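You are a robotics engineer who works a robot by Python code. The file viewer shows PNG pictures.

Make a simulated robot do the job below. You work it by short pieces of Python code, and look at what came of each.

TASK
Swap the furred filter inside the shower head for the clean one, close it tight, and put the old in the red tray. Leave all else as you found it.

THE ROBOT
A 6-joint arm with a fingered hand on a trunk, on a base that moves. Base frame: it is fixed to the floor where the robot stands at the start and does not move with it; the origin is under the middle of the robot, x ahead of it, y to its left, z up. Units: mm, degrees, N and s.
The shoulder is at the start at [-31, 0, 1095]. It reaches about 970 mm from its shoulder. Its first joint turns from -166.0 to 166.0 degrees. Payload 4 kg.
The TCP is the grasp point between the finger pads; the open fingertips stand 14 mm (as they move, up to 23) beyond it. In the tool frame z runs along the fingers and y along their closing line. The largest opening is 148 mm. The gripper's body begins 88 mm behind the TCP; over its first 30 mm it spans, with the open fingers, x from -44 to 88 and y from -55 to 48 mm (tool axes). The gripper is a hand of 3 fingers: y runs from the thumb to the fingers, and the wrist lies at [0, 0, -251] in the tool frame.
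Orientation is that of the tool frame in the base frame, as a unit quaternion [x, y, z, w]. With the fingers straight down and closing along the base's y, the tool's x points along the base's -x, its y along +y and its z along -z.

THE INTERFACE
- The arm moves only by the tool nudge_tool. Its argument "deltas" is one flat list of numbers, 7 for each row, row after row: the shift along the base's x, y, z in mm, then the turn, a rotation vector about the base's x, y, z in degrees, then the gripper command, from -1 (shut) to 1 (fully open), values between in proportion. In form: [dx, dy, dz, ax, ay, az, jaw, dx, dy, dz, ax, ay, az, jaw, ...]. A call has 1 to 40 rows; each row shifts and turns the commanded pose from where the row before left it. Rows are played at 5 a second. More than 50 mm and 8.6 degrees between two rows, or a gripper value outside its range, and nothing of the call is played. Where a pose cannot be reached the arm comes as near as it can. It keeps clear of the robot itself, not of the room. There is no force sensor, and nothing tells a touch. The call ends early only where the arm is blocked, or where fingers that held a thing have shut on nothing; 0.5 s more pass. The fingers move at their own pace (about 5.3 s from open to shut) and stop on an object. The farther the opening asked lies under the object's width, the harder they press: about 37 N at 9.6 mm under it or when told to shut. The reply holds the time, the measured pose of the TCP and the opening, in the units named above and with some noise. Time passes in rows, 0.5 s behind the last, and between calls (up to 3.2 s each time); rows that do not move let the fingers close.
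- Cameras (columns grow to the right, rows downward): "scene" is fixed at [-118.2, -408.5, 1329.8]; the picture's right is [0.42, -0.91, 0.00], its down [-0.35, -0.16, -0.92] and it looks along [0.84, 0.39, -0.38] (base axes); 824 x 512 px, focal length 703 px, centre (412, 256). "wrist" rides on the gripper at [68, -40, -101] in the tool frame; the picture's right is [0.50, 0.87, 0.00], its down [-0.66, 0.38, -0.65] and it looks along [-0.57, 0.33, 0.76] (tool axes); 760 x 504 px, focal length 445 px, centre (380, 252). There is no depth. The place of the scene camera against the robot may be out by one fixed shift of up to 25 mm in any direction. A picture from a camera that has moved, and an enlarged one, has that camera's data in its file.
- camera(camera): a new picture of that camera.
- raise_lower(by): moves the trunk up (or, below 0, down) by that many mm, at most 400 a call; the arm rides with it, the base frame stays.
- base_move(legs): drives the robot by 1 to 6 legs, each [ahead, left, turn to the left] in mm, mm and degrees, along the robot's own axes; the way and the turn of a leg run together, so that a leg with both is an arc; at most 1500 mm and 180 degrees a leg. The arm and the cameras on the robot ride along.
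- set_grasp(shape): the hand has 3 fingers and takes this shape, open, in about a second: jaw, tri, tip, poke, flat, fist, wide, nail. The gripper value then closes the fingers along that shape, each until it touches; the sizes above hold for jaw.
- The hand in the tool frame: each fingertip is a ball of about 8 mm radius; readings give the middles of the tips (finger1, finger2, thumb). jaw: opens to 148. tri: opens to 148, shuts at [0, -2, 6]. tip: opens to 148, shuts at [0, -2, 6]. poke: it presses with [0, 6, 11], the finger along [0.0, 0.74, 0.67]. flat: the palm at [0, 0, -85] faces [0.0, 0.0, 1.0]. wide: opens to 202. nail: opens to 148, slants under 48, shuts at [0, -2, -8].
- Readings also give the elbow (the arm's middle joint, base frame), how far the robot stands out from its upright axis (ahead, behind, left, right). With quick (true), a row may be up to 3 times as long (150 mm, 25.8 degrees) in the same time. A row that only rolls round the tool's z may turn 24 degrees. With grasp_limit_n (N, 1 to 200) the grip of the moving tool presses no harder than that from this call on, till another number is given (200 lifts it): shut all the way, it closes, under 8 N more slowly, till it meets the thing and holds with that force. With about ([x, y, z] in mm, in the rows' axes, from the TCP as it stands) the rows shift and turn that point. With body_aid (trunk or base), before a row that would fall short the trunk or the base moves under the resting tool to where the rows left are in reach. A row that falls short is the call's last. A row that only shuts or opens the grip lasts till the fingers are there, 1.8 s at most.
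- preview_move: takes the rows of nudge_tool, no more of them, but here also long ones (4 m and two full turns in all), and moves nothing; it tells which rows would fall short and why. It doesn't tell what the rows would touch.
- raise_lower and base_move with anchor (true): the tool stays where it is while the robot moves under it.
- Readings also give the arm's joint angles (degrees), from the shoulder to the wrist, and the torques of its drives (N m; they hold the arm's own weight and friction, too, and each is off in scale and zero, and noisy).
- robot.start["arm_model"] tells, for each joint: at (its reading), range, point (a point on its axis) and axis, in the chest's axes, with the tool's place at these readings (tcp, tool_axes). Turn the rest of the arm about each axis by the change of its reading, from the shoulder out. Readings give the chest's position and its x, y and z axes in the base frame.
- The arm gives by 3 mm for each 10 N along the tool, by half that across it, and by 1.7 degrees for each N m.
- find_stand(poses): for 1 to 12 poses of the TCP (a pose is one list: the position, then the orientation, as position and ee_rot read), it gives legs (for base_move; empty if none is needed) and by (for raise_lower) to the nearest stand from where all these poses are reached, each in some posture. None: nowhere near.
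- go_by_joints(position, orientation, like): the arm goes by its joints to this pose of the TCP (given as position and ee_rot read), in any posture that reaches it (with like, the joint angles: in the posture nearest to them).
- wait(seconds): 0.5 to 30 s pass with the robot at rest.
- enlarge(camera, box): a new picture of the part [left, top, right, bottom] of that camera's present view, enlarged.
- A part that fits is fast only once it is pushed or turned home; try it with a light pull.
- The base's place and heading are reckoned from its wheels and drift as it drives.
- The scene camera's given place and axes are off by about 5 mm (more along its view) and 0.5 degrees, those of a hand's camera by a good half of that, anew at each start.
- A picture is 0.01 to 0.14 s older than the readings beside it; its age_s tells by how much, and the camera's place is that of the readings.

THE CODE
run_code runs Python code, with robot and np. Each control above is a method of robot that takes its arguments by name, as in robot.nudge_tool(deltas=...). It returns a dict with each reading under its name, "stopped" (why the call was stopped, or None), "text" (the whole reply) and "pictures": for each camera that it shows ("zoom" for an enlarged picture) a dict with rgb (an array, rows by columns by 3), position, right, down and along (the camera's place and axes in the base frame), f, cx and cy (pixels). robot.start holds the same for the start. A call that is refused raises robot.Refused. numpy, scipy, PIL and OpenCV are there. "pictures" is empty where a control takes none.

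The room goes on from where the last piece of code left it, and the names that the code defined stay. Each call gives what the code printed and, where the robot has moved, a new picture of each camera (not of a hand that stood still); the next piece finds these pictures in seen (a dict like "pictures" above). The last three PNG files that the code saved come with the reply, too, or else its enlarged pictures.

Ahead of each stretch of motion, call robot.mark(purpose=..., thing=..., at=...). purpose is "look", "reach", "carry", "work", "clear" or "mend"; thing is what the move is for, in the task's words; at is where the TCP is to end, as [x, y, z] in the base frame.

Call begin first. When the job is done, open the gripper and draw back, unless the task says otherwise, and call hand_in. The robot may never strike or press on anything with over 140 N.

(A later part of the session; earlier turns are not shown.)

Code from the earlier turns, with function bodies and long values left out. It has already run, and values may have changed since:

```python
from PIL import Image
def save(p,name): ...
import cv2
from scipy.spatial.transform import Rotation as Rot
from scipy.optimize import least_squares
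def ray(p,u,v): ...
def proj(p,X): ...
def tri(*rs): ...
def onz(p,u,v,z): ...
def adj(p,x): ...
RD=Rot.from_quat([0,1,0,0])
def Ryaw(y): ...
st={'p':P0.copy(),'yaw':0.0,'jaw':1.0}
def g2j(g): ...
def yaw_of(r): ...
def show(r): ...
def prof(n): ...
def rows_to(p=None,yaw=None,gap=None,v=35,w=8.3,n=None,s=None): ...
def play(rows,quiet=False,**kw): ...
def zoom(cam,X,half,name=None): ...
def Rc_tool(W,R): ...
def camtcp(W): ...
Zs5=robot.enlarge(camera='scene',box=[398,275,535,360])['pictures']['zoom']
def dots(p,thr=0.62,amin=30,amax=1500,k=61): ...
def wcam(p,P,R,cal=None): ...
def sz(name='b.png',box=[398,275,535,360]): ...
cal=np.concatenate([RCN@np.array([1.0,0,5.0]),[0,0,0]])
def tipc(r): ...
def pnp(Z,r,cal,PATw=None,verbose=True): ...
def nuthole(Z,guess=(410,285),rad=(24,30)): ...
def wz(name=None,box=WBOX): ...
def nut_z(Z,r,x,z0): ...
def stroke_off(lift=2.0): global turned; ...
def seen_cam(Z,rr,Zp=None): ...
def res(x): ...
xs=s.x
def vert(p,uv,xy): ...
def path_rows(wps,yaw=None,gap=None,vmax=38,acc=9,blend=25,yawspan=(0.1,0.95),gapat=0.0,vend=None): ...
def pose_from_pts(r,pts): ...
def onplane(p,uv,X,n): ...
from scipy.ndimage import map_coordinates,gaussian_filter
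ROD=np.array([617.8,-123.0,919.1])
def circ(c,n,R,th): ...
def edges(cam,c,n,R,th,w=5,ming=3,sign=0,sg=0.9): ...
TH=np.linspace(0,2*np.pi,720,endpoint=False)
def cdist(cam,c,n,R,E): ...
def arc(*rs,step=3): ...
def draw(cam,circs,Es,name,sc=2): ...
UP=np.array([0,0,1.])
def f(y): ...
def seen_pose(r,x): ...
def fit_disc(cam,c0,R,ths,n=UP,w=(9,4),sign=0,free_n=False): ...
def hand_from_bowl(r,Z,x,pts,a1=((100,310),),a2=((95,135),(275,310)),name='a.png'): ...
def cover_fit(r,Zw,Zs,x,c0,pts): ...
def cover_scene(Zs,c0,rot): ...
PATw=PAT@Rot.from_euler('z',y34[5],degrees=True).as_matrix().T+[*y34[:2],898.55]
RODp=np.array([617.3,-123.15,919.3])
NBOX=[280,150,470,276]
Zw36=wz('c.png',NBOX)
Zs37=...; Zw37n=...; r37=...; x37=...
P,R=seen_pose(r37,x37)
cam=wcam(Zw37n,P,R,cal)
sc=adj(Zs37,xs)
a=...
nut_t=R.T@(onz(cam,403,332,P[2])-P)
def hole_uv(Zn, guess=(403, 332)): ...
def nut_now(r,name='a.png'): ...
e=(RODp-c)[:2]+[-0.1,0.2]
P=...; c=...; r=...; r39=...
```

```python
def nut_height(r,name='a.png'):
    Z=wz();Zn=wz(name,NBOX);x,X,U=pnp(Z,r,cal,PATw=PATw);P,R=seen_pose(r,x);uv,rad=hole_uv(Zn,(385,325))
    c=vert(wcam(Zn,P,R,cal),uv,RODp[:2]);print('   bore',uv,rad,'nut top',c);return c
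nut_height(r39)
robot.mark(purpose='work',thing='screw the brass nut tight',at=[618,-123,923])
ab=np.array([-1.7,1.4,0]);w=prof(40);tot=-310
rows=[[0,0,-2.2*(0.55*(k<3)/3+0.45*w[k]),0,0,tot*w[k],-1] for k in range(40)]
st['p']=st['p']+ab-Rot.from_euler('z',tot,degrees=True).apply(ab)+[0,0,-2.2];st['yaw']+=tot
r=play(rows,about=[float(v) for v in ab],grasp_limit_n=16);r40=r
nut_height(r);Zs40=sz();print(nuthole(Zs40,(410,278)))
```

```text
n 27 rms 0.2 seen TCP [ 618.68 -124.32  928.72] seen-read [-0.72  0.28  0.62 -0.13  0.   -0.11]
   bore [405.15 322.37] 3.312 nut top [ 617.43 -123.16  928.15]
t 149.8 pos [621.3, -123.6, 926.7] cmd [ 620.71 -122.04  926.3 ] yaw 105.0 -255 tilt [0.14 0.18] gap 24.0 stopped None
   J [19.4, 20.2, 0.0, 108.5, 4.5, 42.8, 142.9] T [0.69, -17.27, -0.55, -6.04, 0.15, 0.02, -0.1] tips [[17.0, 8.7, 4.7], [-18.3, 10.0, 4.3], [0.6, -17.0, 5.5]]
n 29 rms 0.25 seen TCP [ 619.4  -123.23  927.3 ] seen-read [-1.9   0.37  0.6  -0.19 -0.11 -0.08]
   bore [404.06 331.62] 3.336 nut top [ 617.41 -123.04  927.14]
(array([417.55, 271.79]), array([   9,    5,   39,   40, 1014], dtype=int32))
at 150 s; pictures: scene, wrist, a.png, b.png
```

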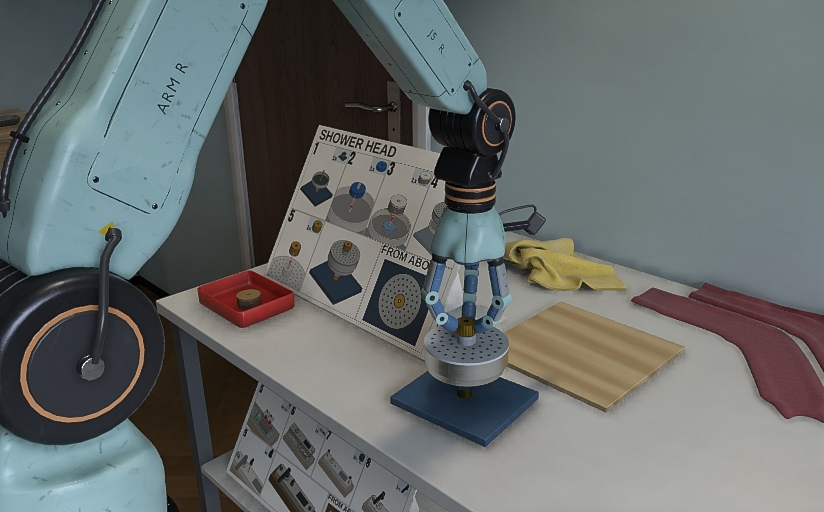

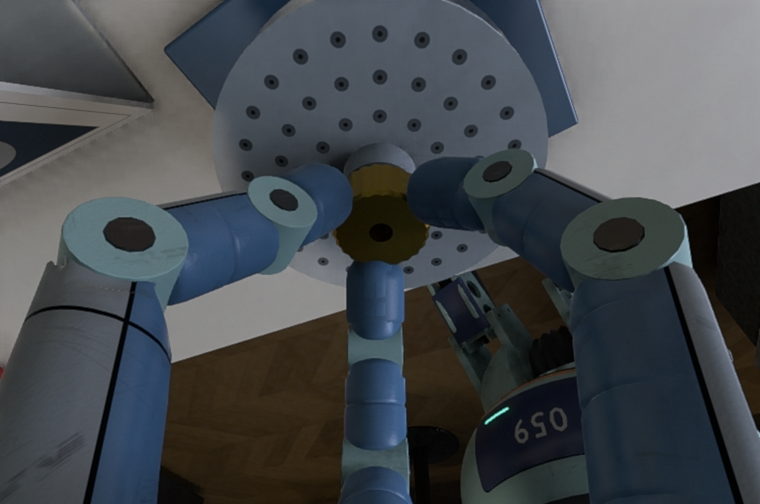

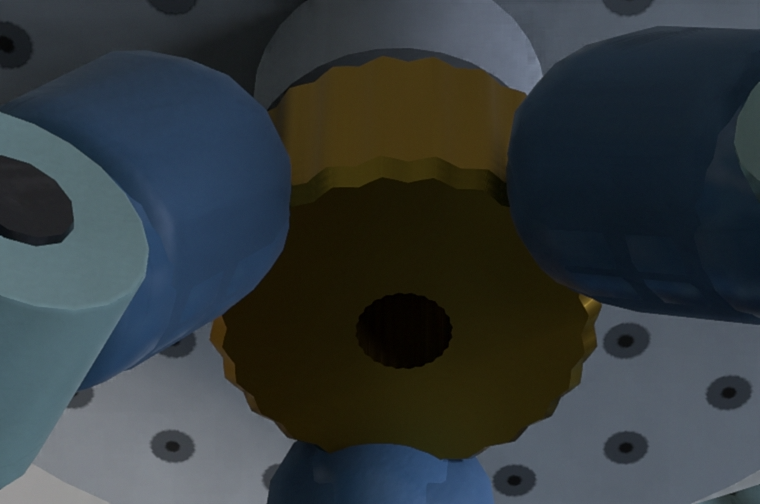

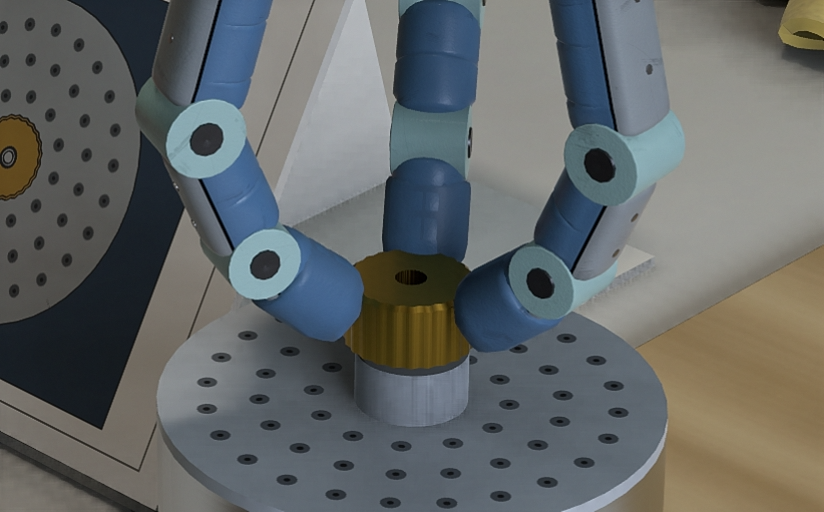

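```python
znut=927.1
def stroke_on(y0=55,y1=-279,w=23.5):
    global znut
    rows=rows_to(gap=42,n=1)
    rows+=rows_to([618.3,-122.3,znut-1.2],yaw=st['yaw']+6,n=1)+rows_to(yaw=y0,w=23.5)
    rows+=rows_to(gap=0,n=1)
    rows+=rows_to(st['p']+[0,0,-1.2],yaw=st['yaw']-4,n=1)+rows_to(yaw=y1,w=w)
    r=play(rows);exp=znut-(y0-y1)/360
    c=nut_height(r);znut=c[2];print('expected',exp);return r,znut-exp
for i in range(3):
    r,e=stroke_on()
    if abs(e)>0.3 or r['stopped']: break
Zs41=sz();r41=r
```

```text
t 159.8 pos [616.9, -122.7, 924.0] cmd [ 618.3 -122.3  924.7] yaw 80.8 -279 tilt [0.1  0.24] gap 23.7 stopped None
   J [19.5, 20.1, 0.0, 109.1, 4.8, 42.4, 166.8] T [1.54, -15.74, -0.43, -5.54, -0.03, 0.07, -0.08] tips [[15.9, 9.2, 4.4], [-15.5, 9.9, 5.2], [-0.8, -19.2, 5.5]]
n 29 rms 0.17 seen TCP [ 617.13 -122.98  925.62] seen-read [ 0.23 -0.28  1.62 -0.22 -0.18 -0.12]
   bore [381.99 317.64] 3.352 nut top [ 617.43 -123.1   926.15]
expected 926.1722222222222
t 170.2 pos [617.5, -124.2, 923.4] cmd [ 618.3  -122.3   923.75] yaw 80.3 -279 tilt [-0.07  0.09] gap 22.8 stopped None
   J [19.5, 20.3, 0.0, 109.0, 4.4, 42.4, 167.5] T [2.12, -14.99, -0.41, -4.59, -0.32, 0.57, -0.07] tips [[15.9, 9.2, 4.4], [-17.2, 9.6, 5.8], [0.1, -18.6, 6.5]]
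n 30 rms 0.25 seen TCP [ 617.22 -123.47  924.66] seen-read [-0.28  0.73  1.26 -0.3  -0.14  0.06]
   bore [380.63 324.01] 3.357 nut top [ 617.44 -123.1   925.27]
expected 925.2218625729739
t 180.4 pos [618.2, -122.5, 923.3] cmd [ 618.3  -122.3   922.87] yaw 80.6 -279 tilt [0.09 0.07] gap 23.9 stopped None
   J [19.4, 20.3, 0.0, 109.1, 4.5, 42.1, 167.3] T [0.99, -15.65, -0.56, -5.4, 0.0, 0.1, -0.08] tips [[16.2, 9.1, 6.6], [-17.0, 8.7, 4.9], [0.6, -19.1, 4.9]]
n 31 rms 0.33 seen TCP [ 617.05 -123.23  923.93] seen-read [-1.15 -0.73  0.63 -0.33 -0.19 -0.02]
   bore [379.54 319.15] 3.353 nut top [ 617.44 -123.1   924.36]
expected 924.3409440691898
at 180 s; pictures: scene, wrist, a.png, b.png
```

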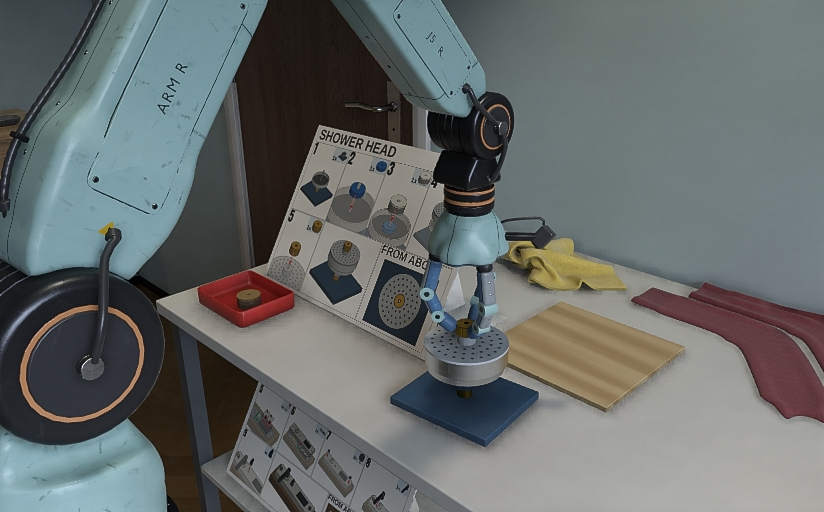

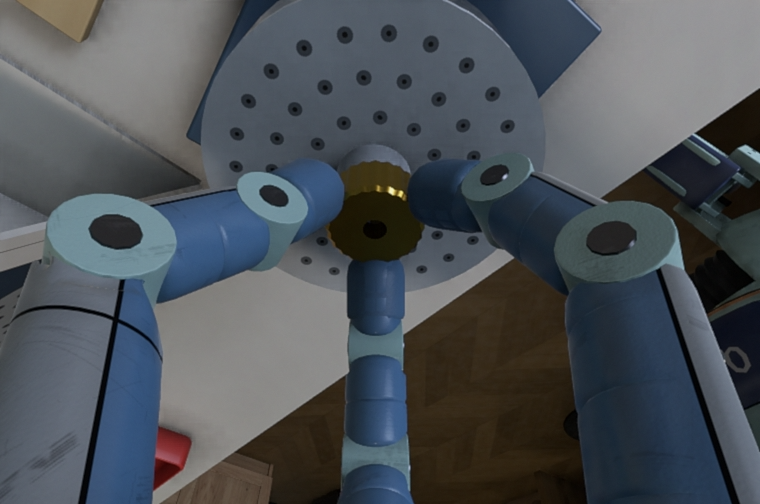

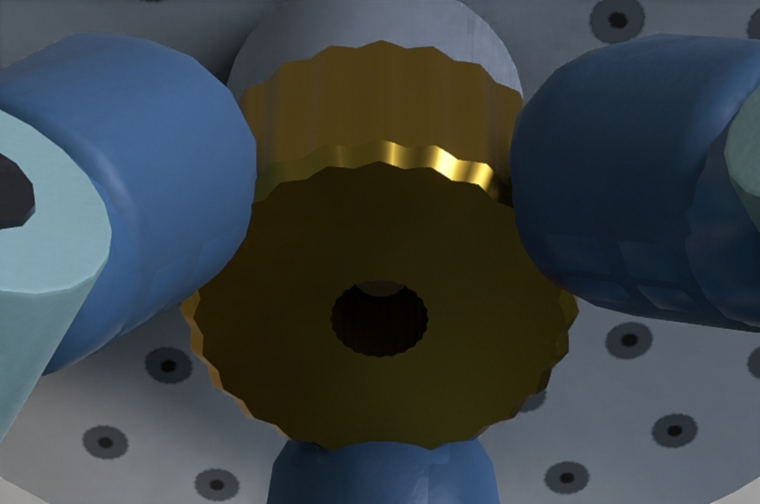

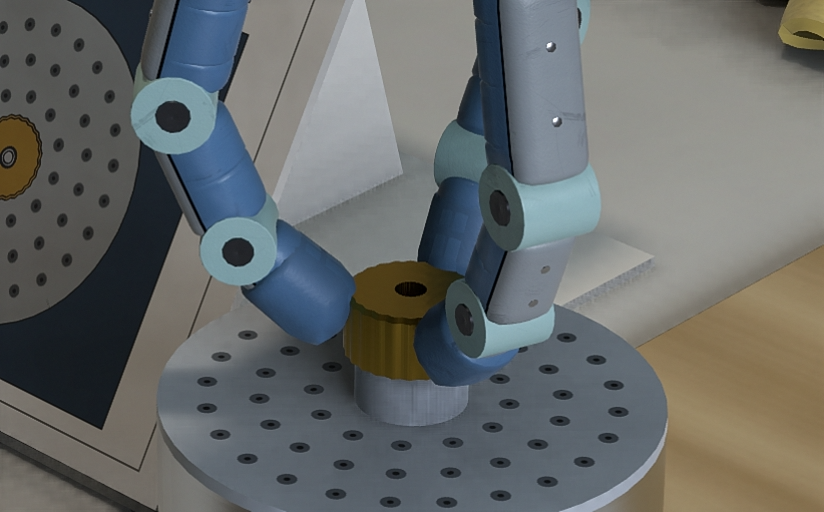

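```python
print(nuthole(Zs41))
rows=rows_to(gap=42,n=1)+rows_to([618.4,-122.2,922.8],yaw=st['yaw']+6,n=1)+rows_to(yaw=-55,w=23.5)+rows_to(gap=0,n=1)
rows+=rows_to(st['p']+[0,0,-1.2],yaw=st['yaw']-4,n=1)+rows_to(yaw=-175,w=18)
r=play(rows,grasp_limit_n=37);nut_height(r,'c.png')
for i in range(5):
    if abs(r['joint torques'][6]+0.1)>0.15: break
    r=play(rows_to(yaw=st['yaw']-12,n=2));nut_height(r)
Zs42=sz();r42=r
```

```text
(array([410.66, 288.9 ]), array([  9,  27,  32,  15, 382], dtype=int32))
t 188.0 pos [617.8, -121.7, 921.0] cmd [ 618.4 -122.2  921.6] yaw -175.5 -175 tilt [0.11 0.12] gap 21.6 stopped None
   J [19.3, 20.5, 0.0, 109.2, 4.5, 41.8, 63.5] T [2.33, -16.19, -0.76, -5.34, -0.52, 0.29, -0.05] tips [[16.8, 9.6, 5.2], [-16.5, 10.1, 4.8], [0.1, -17.3, 5.0]]
n 23 rms 0.4 seen TCP [ 617.01 -122.19  921.8 ] seen-read [-0.79 -0.49  0.8   0.08 -0.12  0.52]
   bore [400.43 338.01] 3.405 nut top [ 617.35 -123.22  923.92]
t 188.7 pos [618.0, -121.6, 921.1] cmd [ 618.4 -122.2  921.6] yaw 172.7 -187 tilt [ 0.11 -0.01] gap 21.6 stopped None
   J [19.2, 20.4, 0.0, 109.3, 4.5, 41.7, 75.3] T [2.11, -17.14, -0.28, -5.31, -0.41, 0.23, -0.07] tips [[16.8, 9.6, 5.2], [-16.5, 10.1, 4.8], [0.1, -17.3, 5.0]]
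n 22 rms 0.2 seen TCP [ 617.24 -122.11  921.92] seen-read [-0.76 -0.51  0.82  0.18 -0.22  0.56]
   bore [400.72 337.11] 3.404 nut top [ 617.33 -123.22  923.88]
t 189.4 pos [618.2, -121.7, 921.1] cmd [ 618.4 -122.2  921.6] yaw 160.7 -199 tilt [ 0.34 -0.06] gap 21.6 stopped None
   J [19.2, 20.4, 0.0, 109.3, 4.5, 41.5, 87.4] T [2.08, -16.98, -0.32, -5.64, -0.43, 0.3, -0.06] tips [[16.8, 9.6, 5.2], [-16.5, 10.1, 4.8], [0.1, -17.3, 5.0]]
n 28 rms 0.24 seen TCP [ 617.44 -122.09  921.9 ] seen-read [-0.76 -0.39  0.8   0.05 -0.15  0.67]
   bore [400.35 336.86] 3.411 nut top [ 617.3  -123.16  923.85]
t 190.1 pos [618.2, -122.8, 921.0] cmd [ 618.4 -122.2  921.6] yaw 148.6 -211 tilt [ 0. -0.] gap 21.8 stopped None
   J [19.2, 20.6, 0.0, 109.0, 4.3, 42.0, 99.5] T [2.62, -16.83, -0.55, -4.57, -0.8, 0.89, -0.03] tips [[15.7, 8.9, 4.7], [-16.6, 9.3, 5.8], [0.1, -17.3, 5.0]]
n 27 rms 0.22 seen TCP [ 617.69 -122.34  921.91] seen-read [-0.51  0.46  0.91  0.04 -0.11  0.96]
   bore [397.41 337.21] 3.405 nut top [ 617.3  -123.16  923.84]
t 190.8 pos [618.3, -123.0, 920.9] cmd [ 618.4 -122.2  921.6] yaw 136.6 -223 tilt [0.15 0.06] gap 21.9 stopped None
   J [19.3, 20.5, 0.0, 109.2, 4.5, 41.8, 111.3] T [3.13, -16.9, -0.48, -4.68, -0.65, 0.65, -0.03] tips [[15.7, 8.9, 4.7], [-16.6, 9.3, 5.8], [0.1, -17.3, 5.0]]
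n 27 rms 0.31 seen TCP [ 617.85 -122.47  921.88] seen-read [-0.45  0.53  0.98 -0.04 -0.31  1.22]
   bore [396.87 337.72] 3.415 nut top [ 617.3  -123.16  923.86]
t 191.5 pos [618.3, -123.0, 920.9] cmd [ 618.4 -122.2  921.6] yaw 124.9 -235 tilt [0.41 0.04] gap 21.9 stopped None
   J [19.3, 20.4, 0.0, 109.4, 4.6, 41.4, 122.9] T [2.27, -16.86, -0.58, -4.26, -0.41, 0.97, 0.02] tips [[16.4, 9.2, 4.9], [-15.9, 10.3, 4.8], [0.1, -17.3, 5.0]]
n 29 rms 0.2 seen TCP [ 617.95 -122.48  921.89] seen-read [-0.35  0.52  0.99 -0.04 -0.24  1.46]
   bore [397.88 336.71] 3.421 nut top [ 617.31 -123.14  923.85]
at 191 s; pictures: scene, wrist, c.png, a.png, b.png
```

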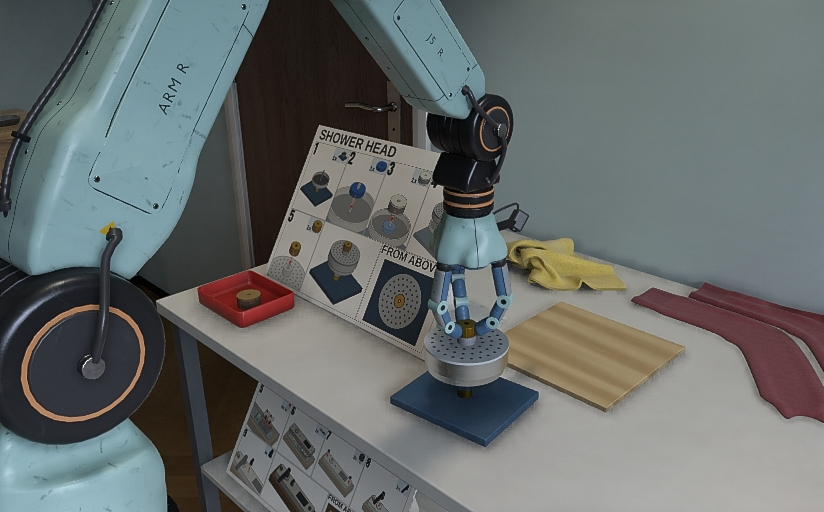

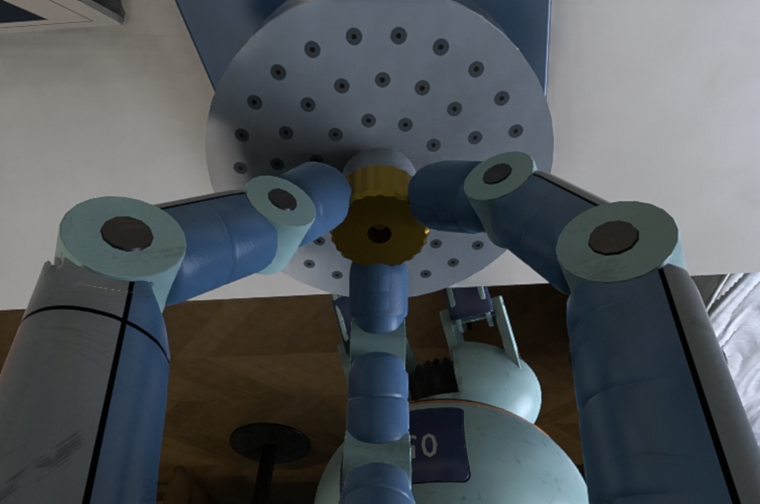

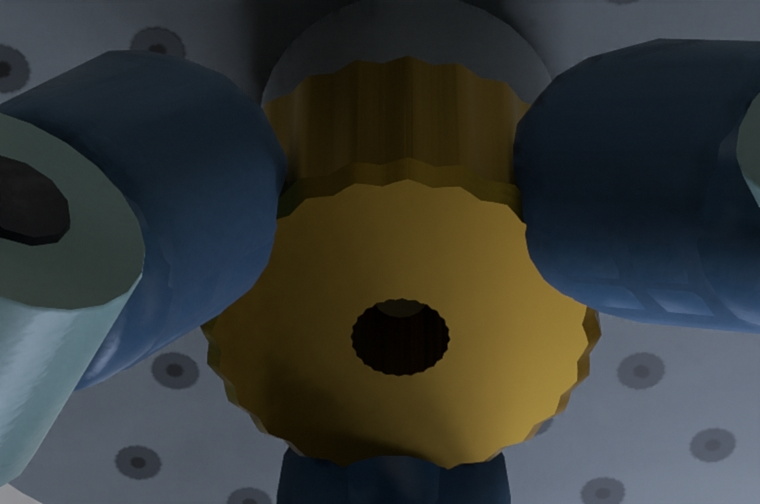

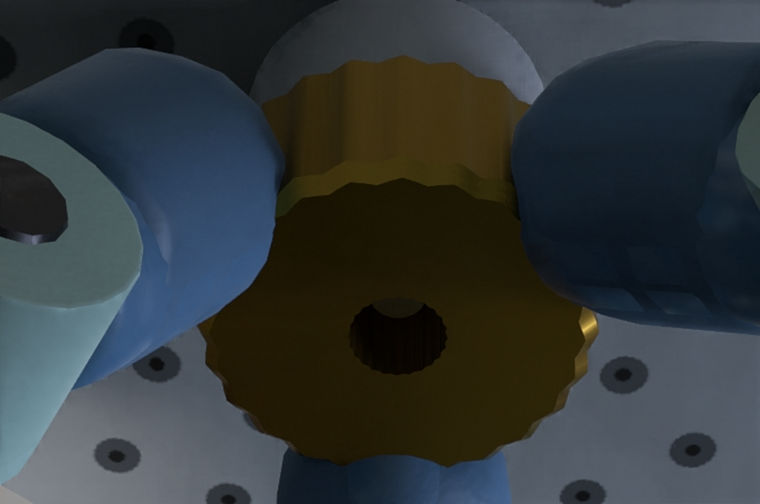

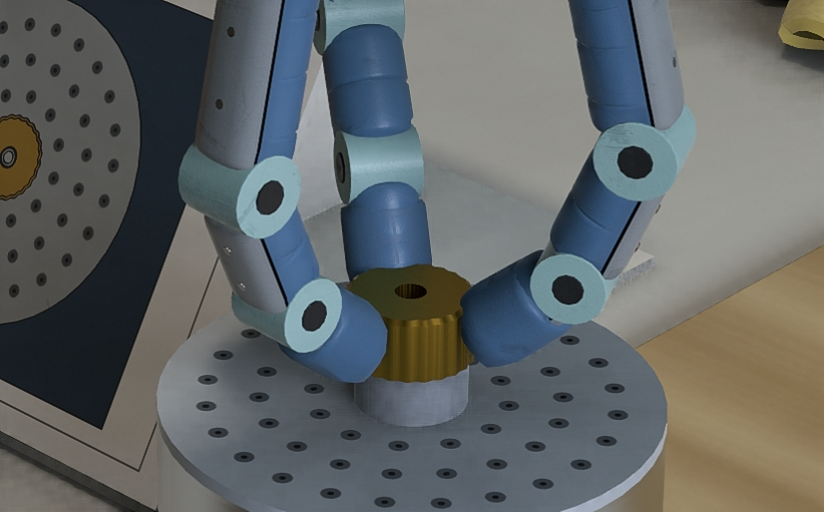

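```python
print(nuthole(Zs42),nuthole(Zs5))
for i in range(3):
    r=play(rows_to(yaw=st['yaw']-12,n=3));nut_height(r,['c.png','c.png','a.png'][i]);Zs43=sz();print(nuthole(Zs43))
    if r['joint torques'][6]>0.15: break
r43=r
```

```text
(array([410.48, 291.06]), array([  9,  29,  32,  15, 377], dtype=int32)) (array([410.9 , 290.44]), array([  9,  29,  32,  14, 364], dtype=int32))
t 192.4 pos [618.5, -123.1, 920.8] cmd [ 618.4 -122.2  921.6] yaw 113.0 -247 tilt [ 0.19 -0.13] gap 21.9 stopped None
   J [19.2, 20.5, 0.0, 109.1, 4.3, 41.7, 135.3] T [2.67, -16.97, -0.68, -5.68, -0.2, 0.25, 0.05] tips [[16.4, 9.2, 4.9], [-15.9, 10.3, 4.8], [0.1, -17.3, 5.0]]
n 28 rms 0.2 seen TCP [ 618.21 -122.57  921.86] seen-read [-0.29  0.53  1.06 -0.06 -0.22  1.64]
   bore [399.25 337.82] 3.42 nut top [ 617.33 -123.11  923.84]
(array([410.72, 290.96]), array([  8,  28,  34,  17, 457], dtype=int32))
t 193.4 pos [618.2, -123.3, 920.7] cmd [ 618.4 -122.2  921.6] yaw 101.1 -259 tilt [ 0.25 -0.06] gap 22.4 stopped None
   J [19.3, 20.5, 0.0, 109.2, 4.4, 41.7, 146.9] T [2.23, -16.97, -0.46, -5.61, -0.25, 0.41, 0.12] tips [[16.4, 9.2, 4.9], [-15.9, 10.3, 4.8], [0.1, -17.3, 5.0]]
n 31 rms 0.31 seen TCP [ 618.   -122.63  921.71] seen-read [-0.2   0.67  1.01 -0.18 -0.13  1.86]
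   bore [396.34 335.46] 3.426 nut top [ 617.38 -123.08  923.81]
(array([418.23, 286.28]), array([   9,   12,   39,   42, 1016], dtype=int32))
t 194.3 pos [617.9, -123.2, 920.7] cmd [ 618.4 -122.2  921.6] yaw 89.2 -271 tilt [ 0.24 -0.08] gap 22.8 stopped None
   J [19.3, 20.5, 0.0, 109.3, 4.5, 41.6, 158.8] T [2.49, -16.48, -0.62, -5.7, -0.4, 0.53, 0.19] tips [[16.7, 8.0, 5.1], [-14.5, 10.1, 5.0], [-0.1, -18.1, 5.2]]
n 28 rms 0.31 seen TCP [ 617.74 -122.58  921.72] seen-read [-0.16  0.62  1.02 -0.17 -0.21  2.11]
   bore [393.93 331.5 ] 3.428 nut top [ 617.36 -123.11  923.84]
(array([419.01, 289.5 ]), array([  9,  15,  39,  43, 716], dtype=int32))
at 194 s; pictures: scene, wrist, c.png, a.png, b.png
```

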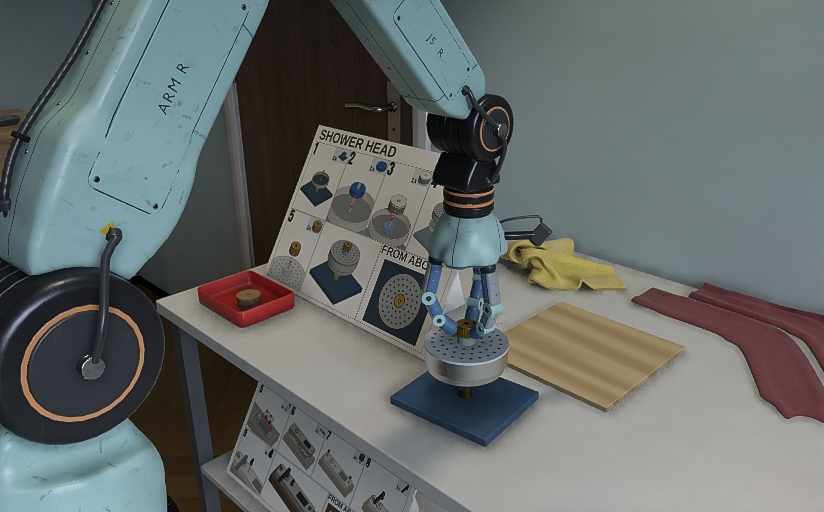

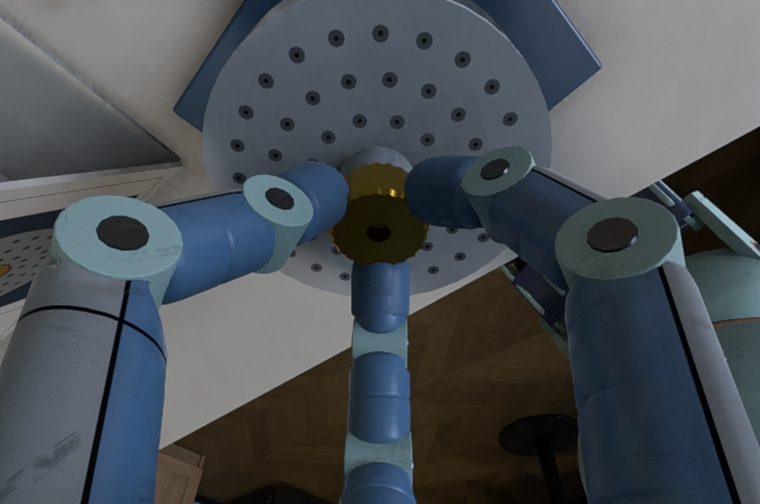

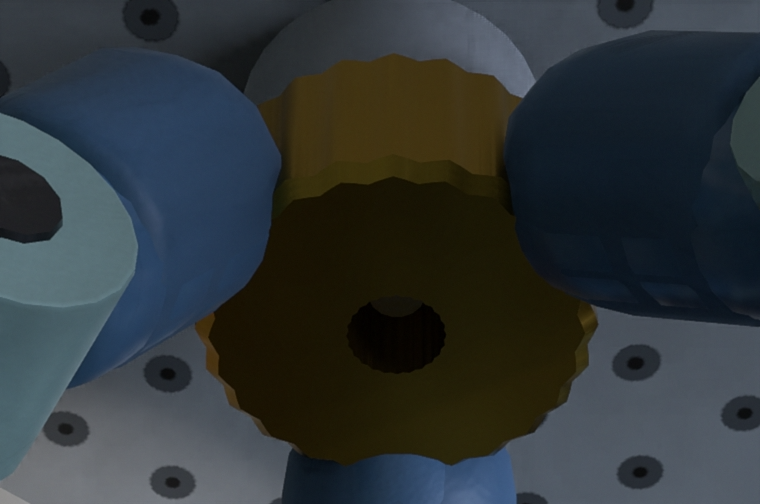

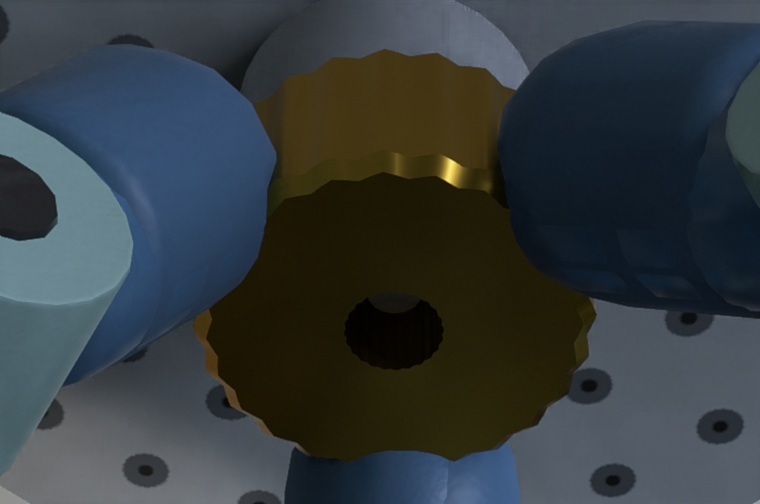

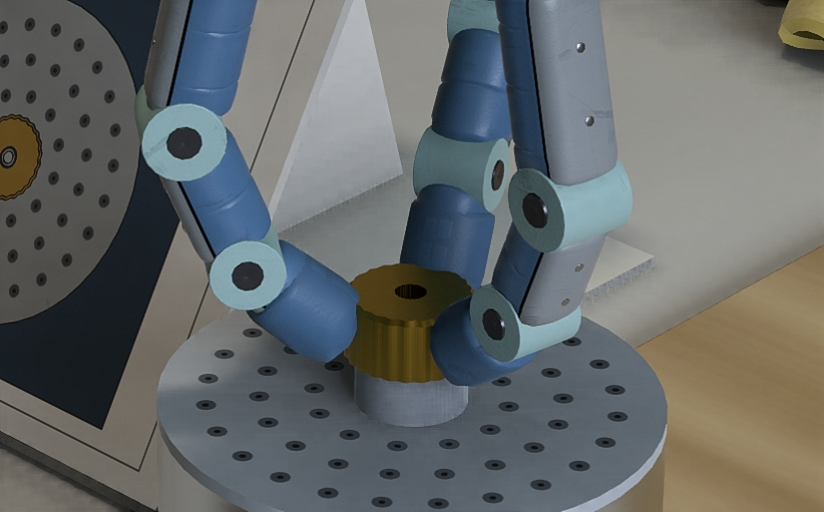

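```python
robot.mark(purpose='clear',thing='shower head',at=[540,-140,1060])
p=st['p']
rows=rows_to(gap=55,n=1)+path_rows([[p[0],p[1],985],[540,-140,1060]],gap=148,gapat=0.3,blend=30)
r=play(rows)
Zs44=sz('a.png');print(nuthole(Zs44),nuthole(Zs5))
Zs45=sz('b.png',[380,300,560,450]);Zs46=sz('c.png',[170,230,330,330])
cover_scene(robot.enlarge(camera='scene',box=[415,305,552,390])['pictures']['zoom'],np.array([618.3,-123.3,898.4]),np.array([0,0,-3.2]))
```

```text
t 197.6 pos [538.8, -141.2, 1060.1] cmd [ 540. -140. 1060.] yaw 88.8 -271 tilt [ 0.16 -0.16] gap 147.3 stopped None
   J [27.1, 0.1, 0.0, 113.4, 4.8, 58.3, 152.2] T [0.65, -10.03, -0.56, -6.92, -0.11, -0.1, -0.09] tips [[70.8, 40.9, 6.5], [-71.0, 41.0, 6.3], [-0.6, -81.3, 5.6]]
(array([411.  , 290.98]), array([ 10,  30,  30,  13, 315], dtype=int32)) (array([410.9 , 290.44]), array([  9,  29,  32,  14, 364], dtype=int32))
scene cover [ 618.44 -123.3   898.55   -0.     -0.02   -2.86] 46 1.6
at 198 s; pictures: scene, wrist, a.png, b.png, c.png
```

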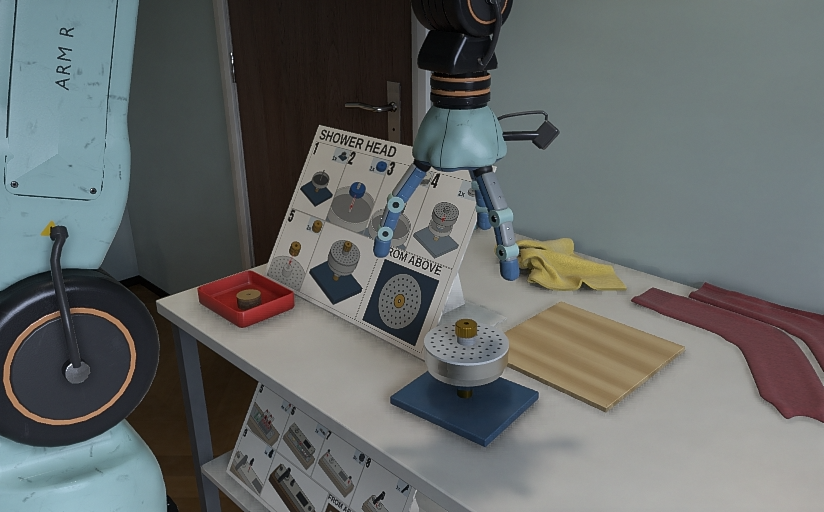

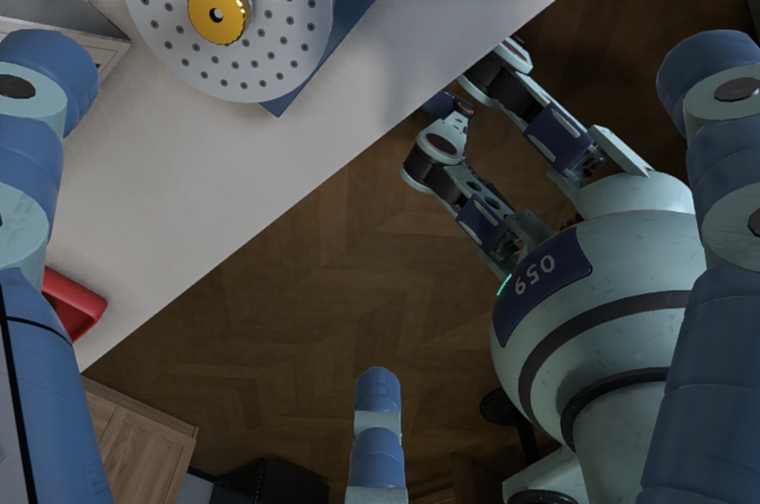

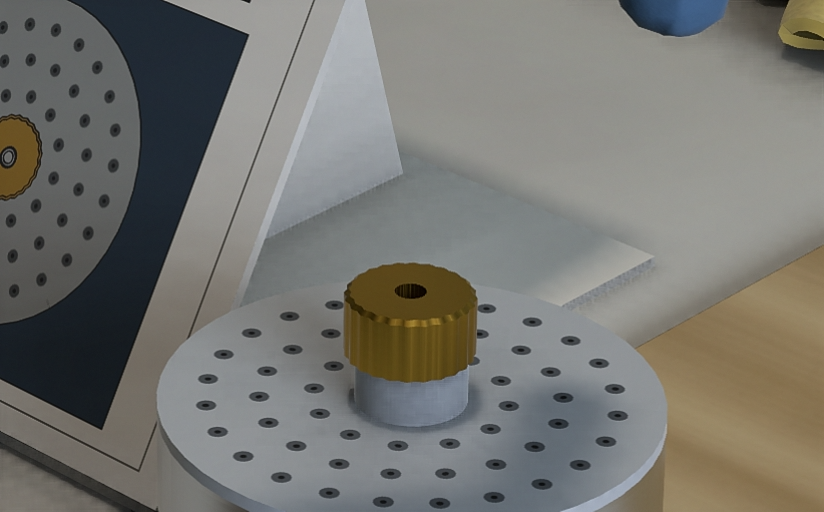

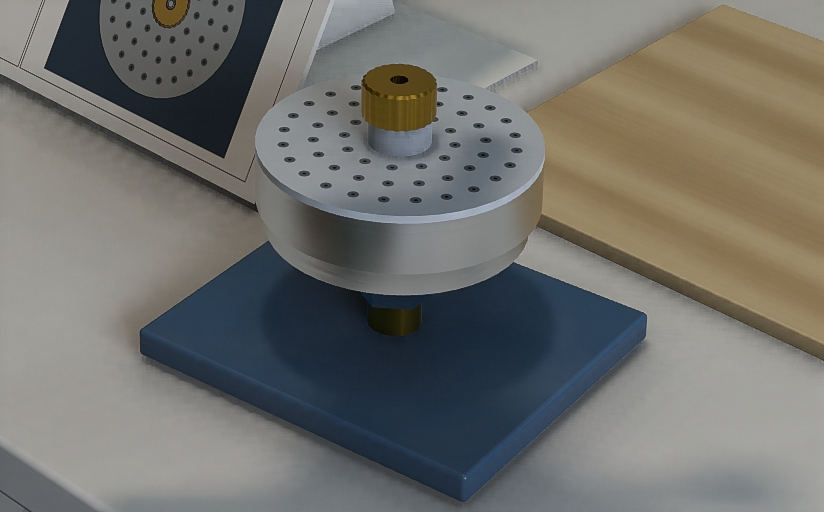

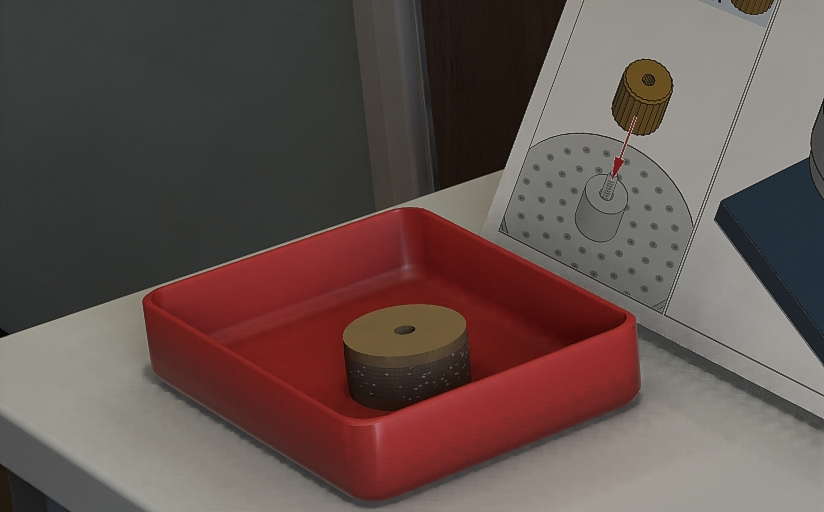

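Request:
hand_in()

```text
Handed in.
```

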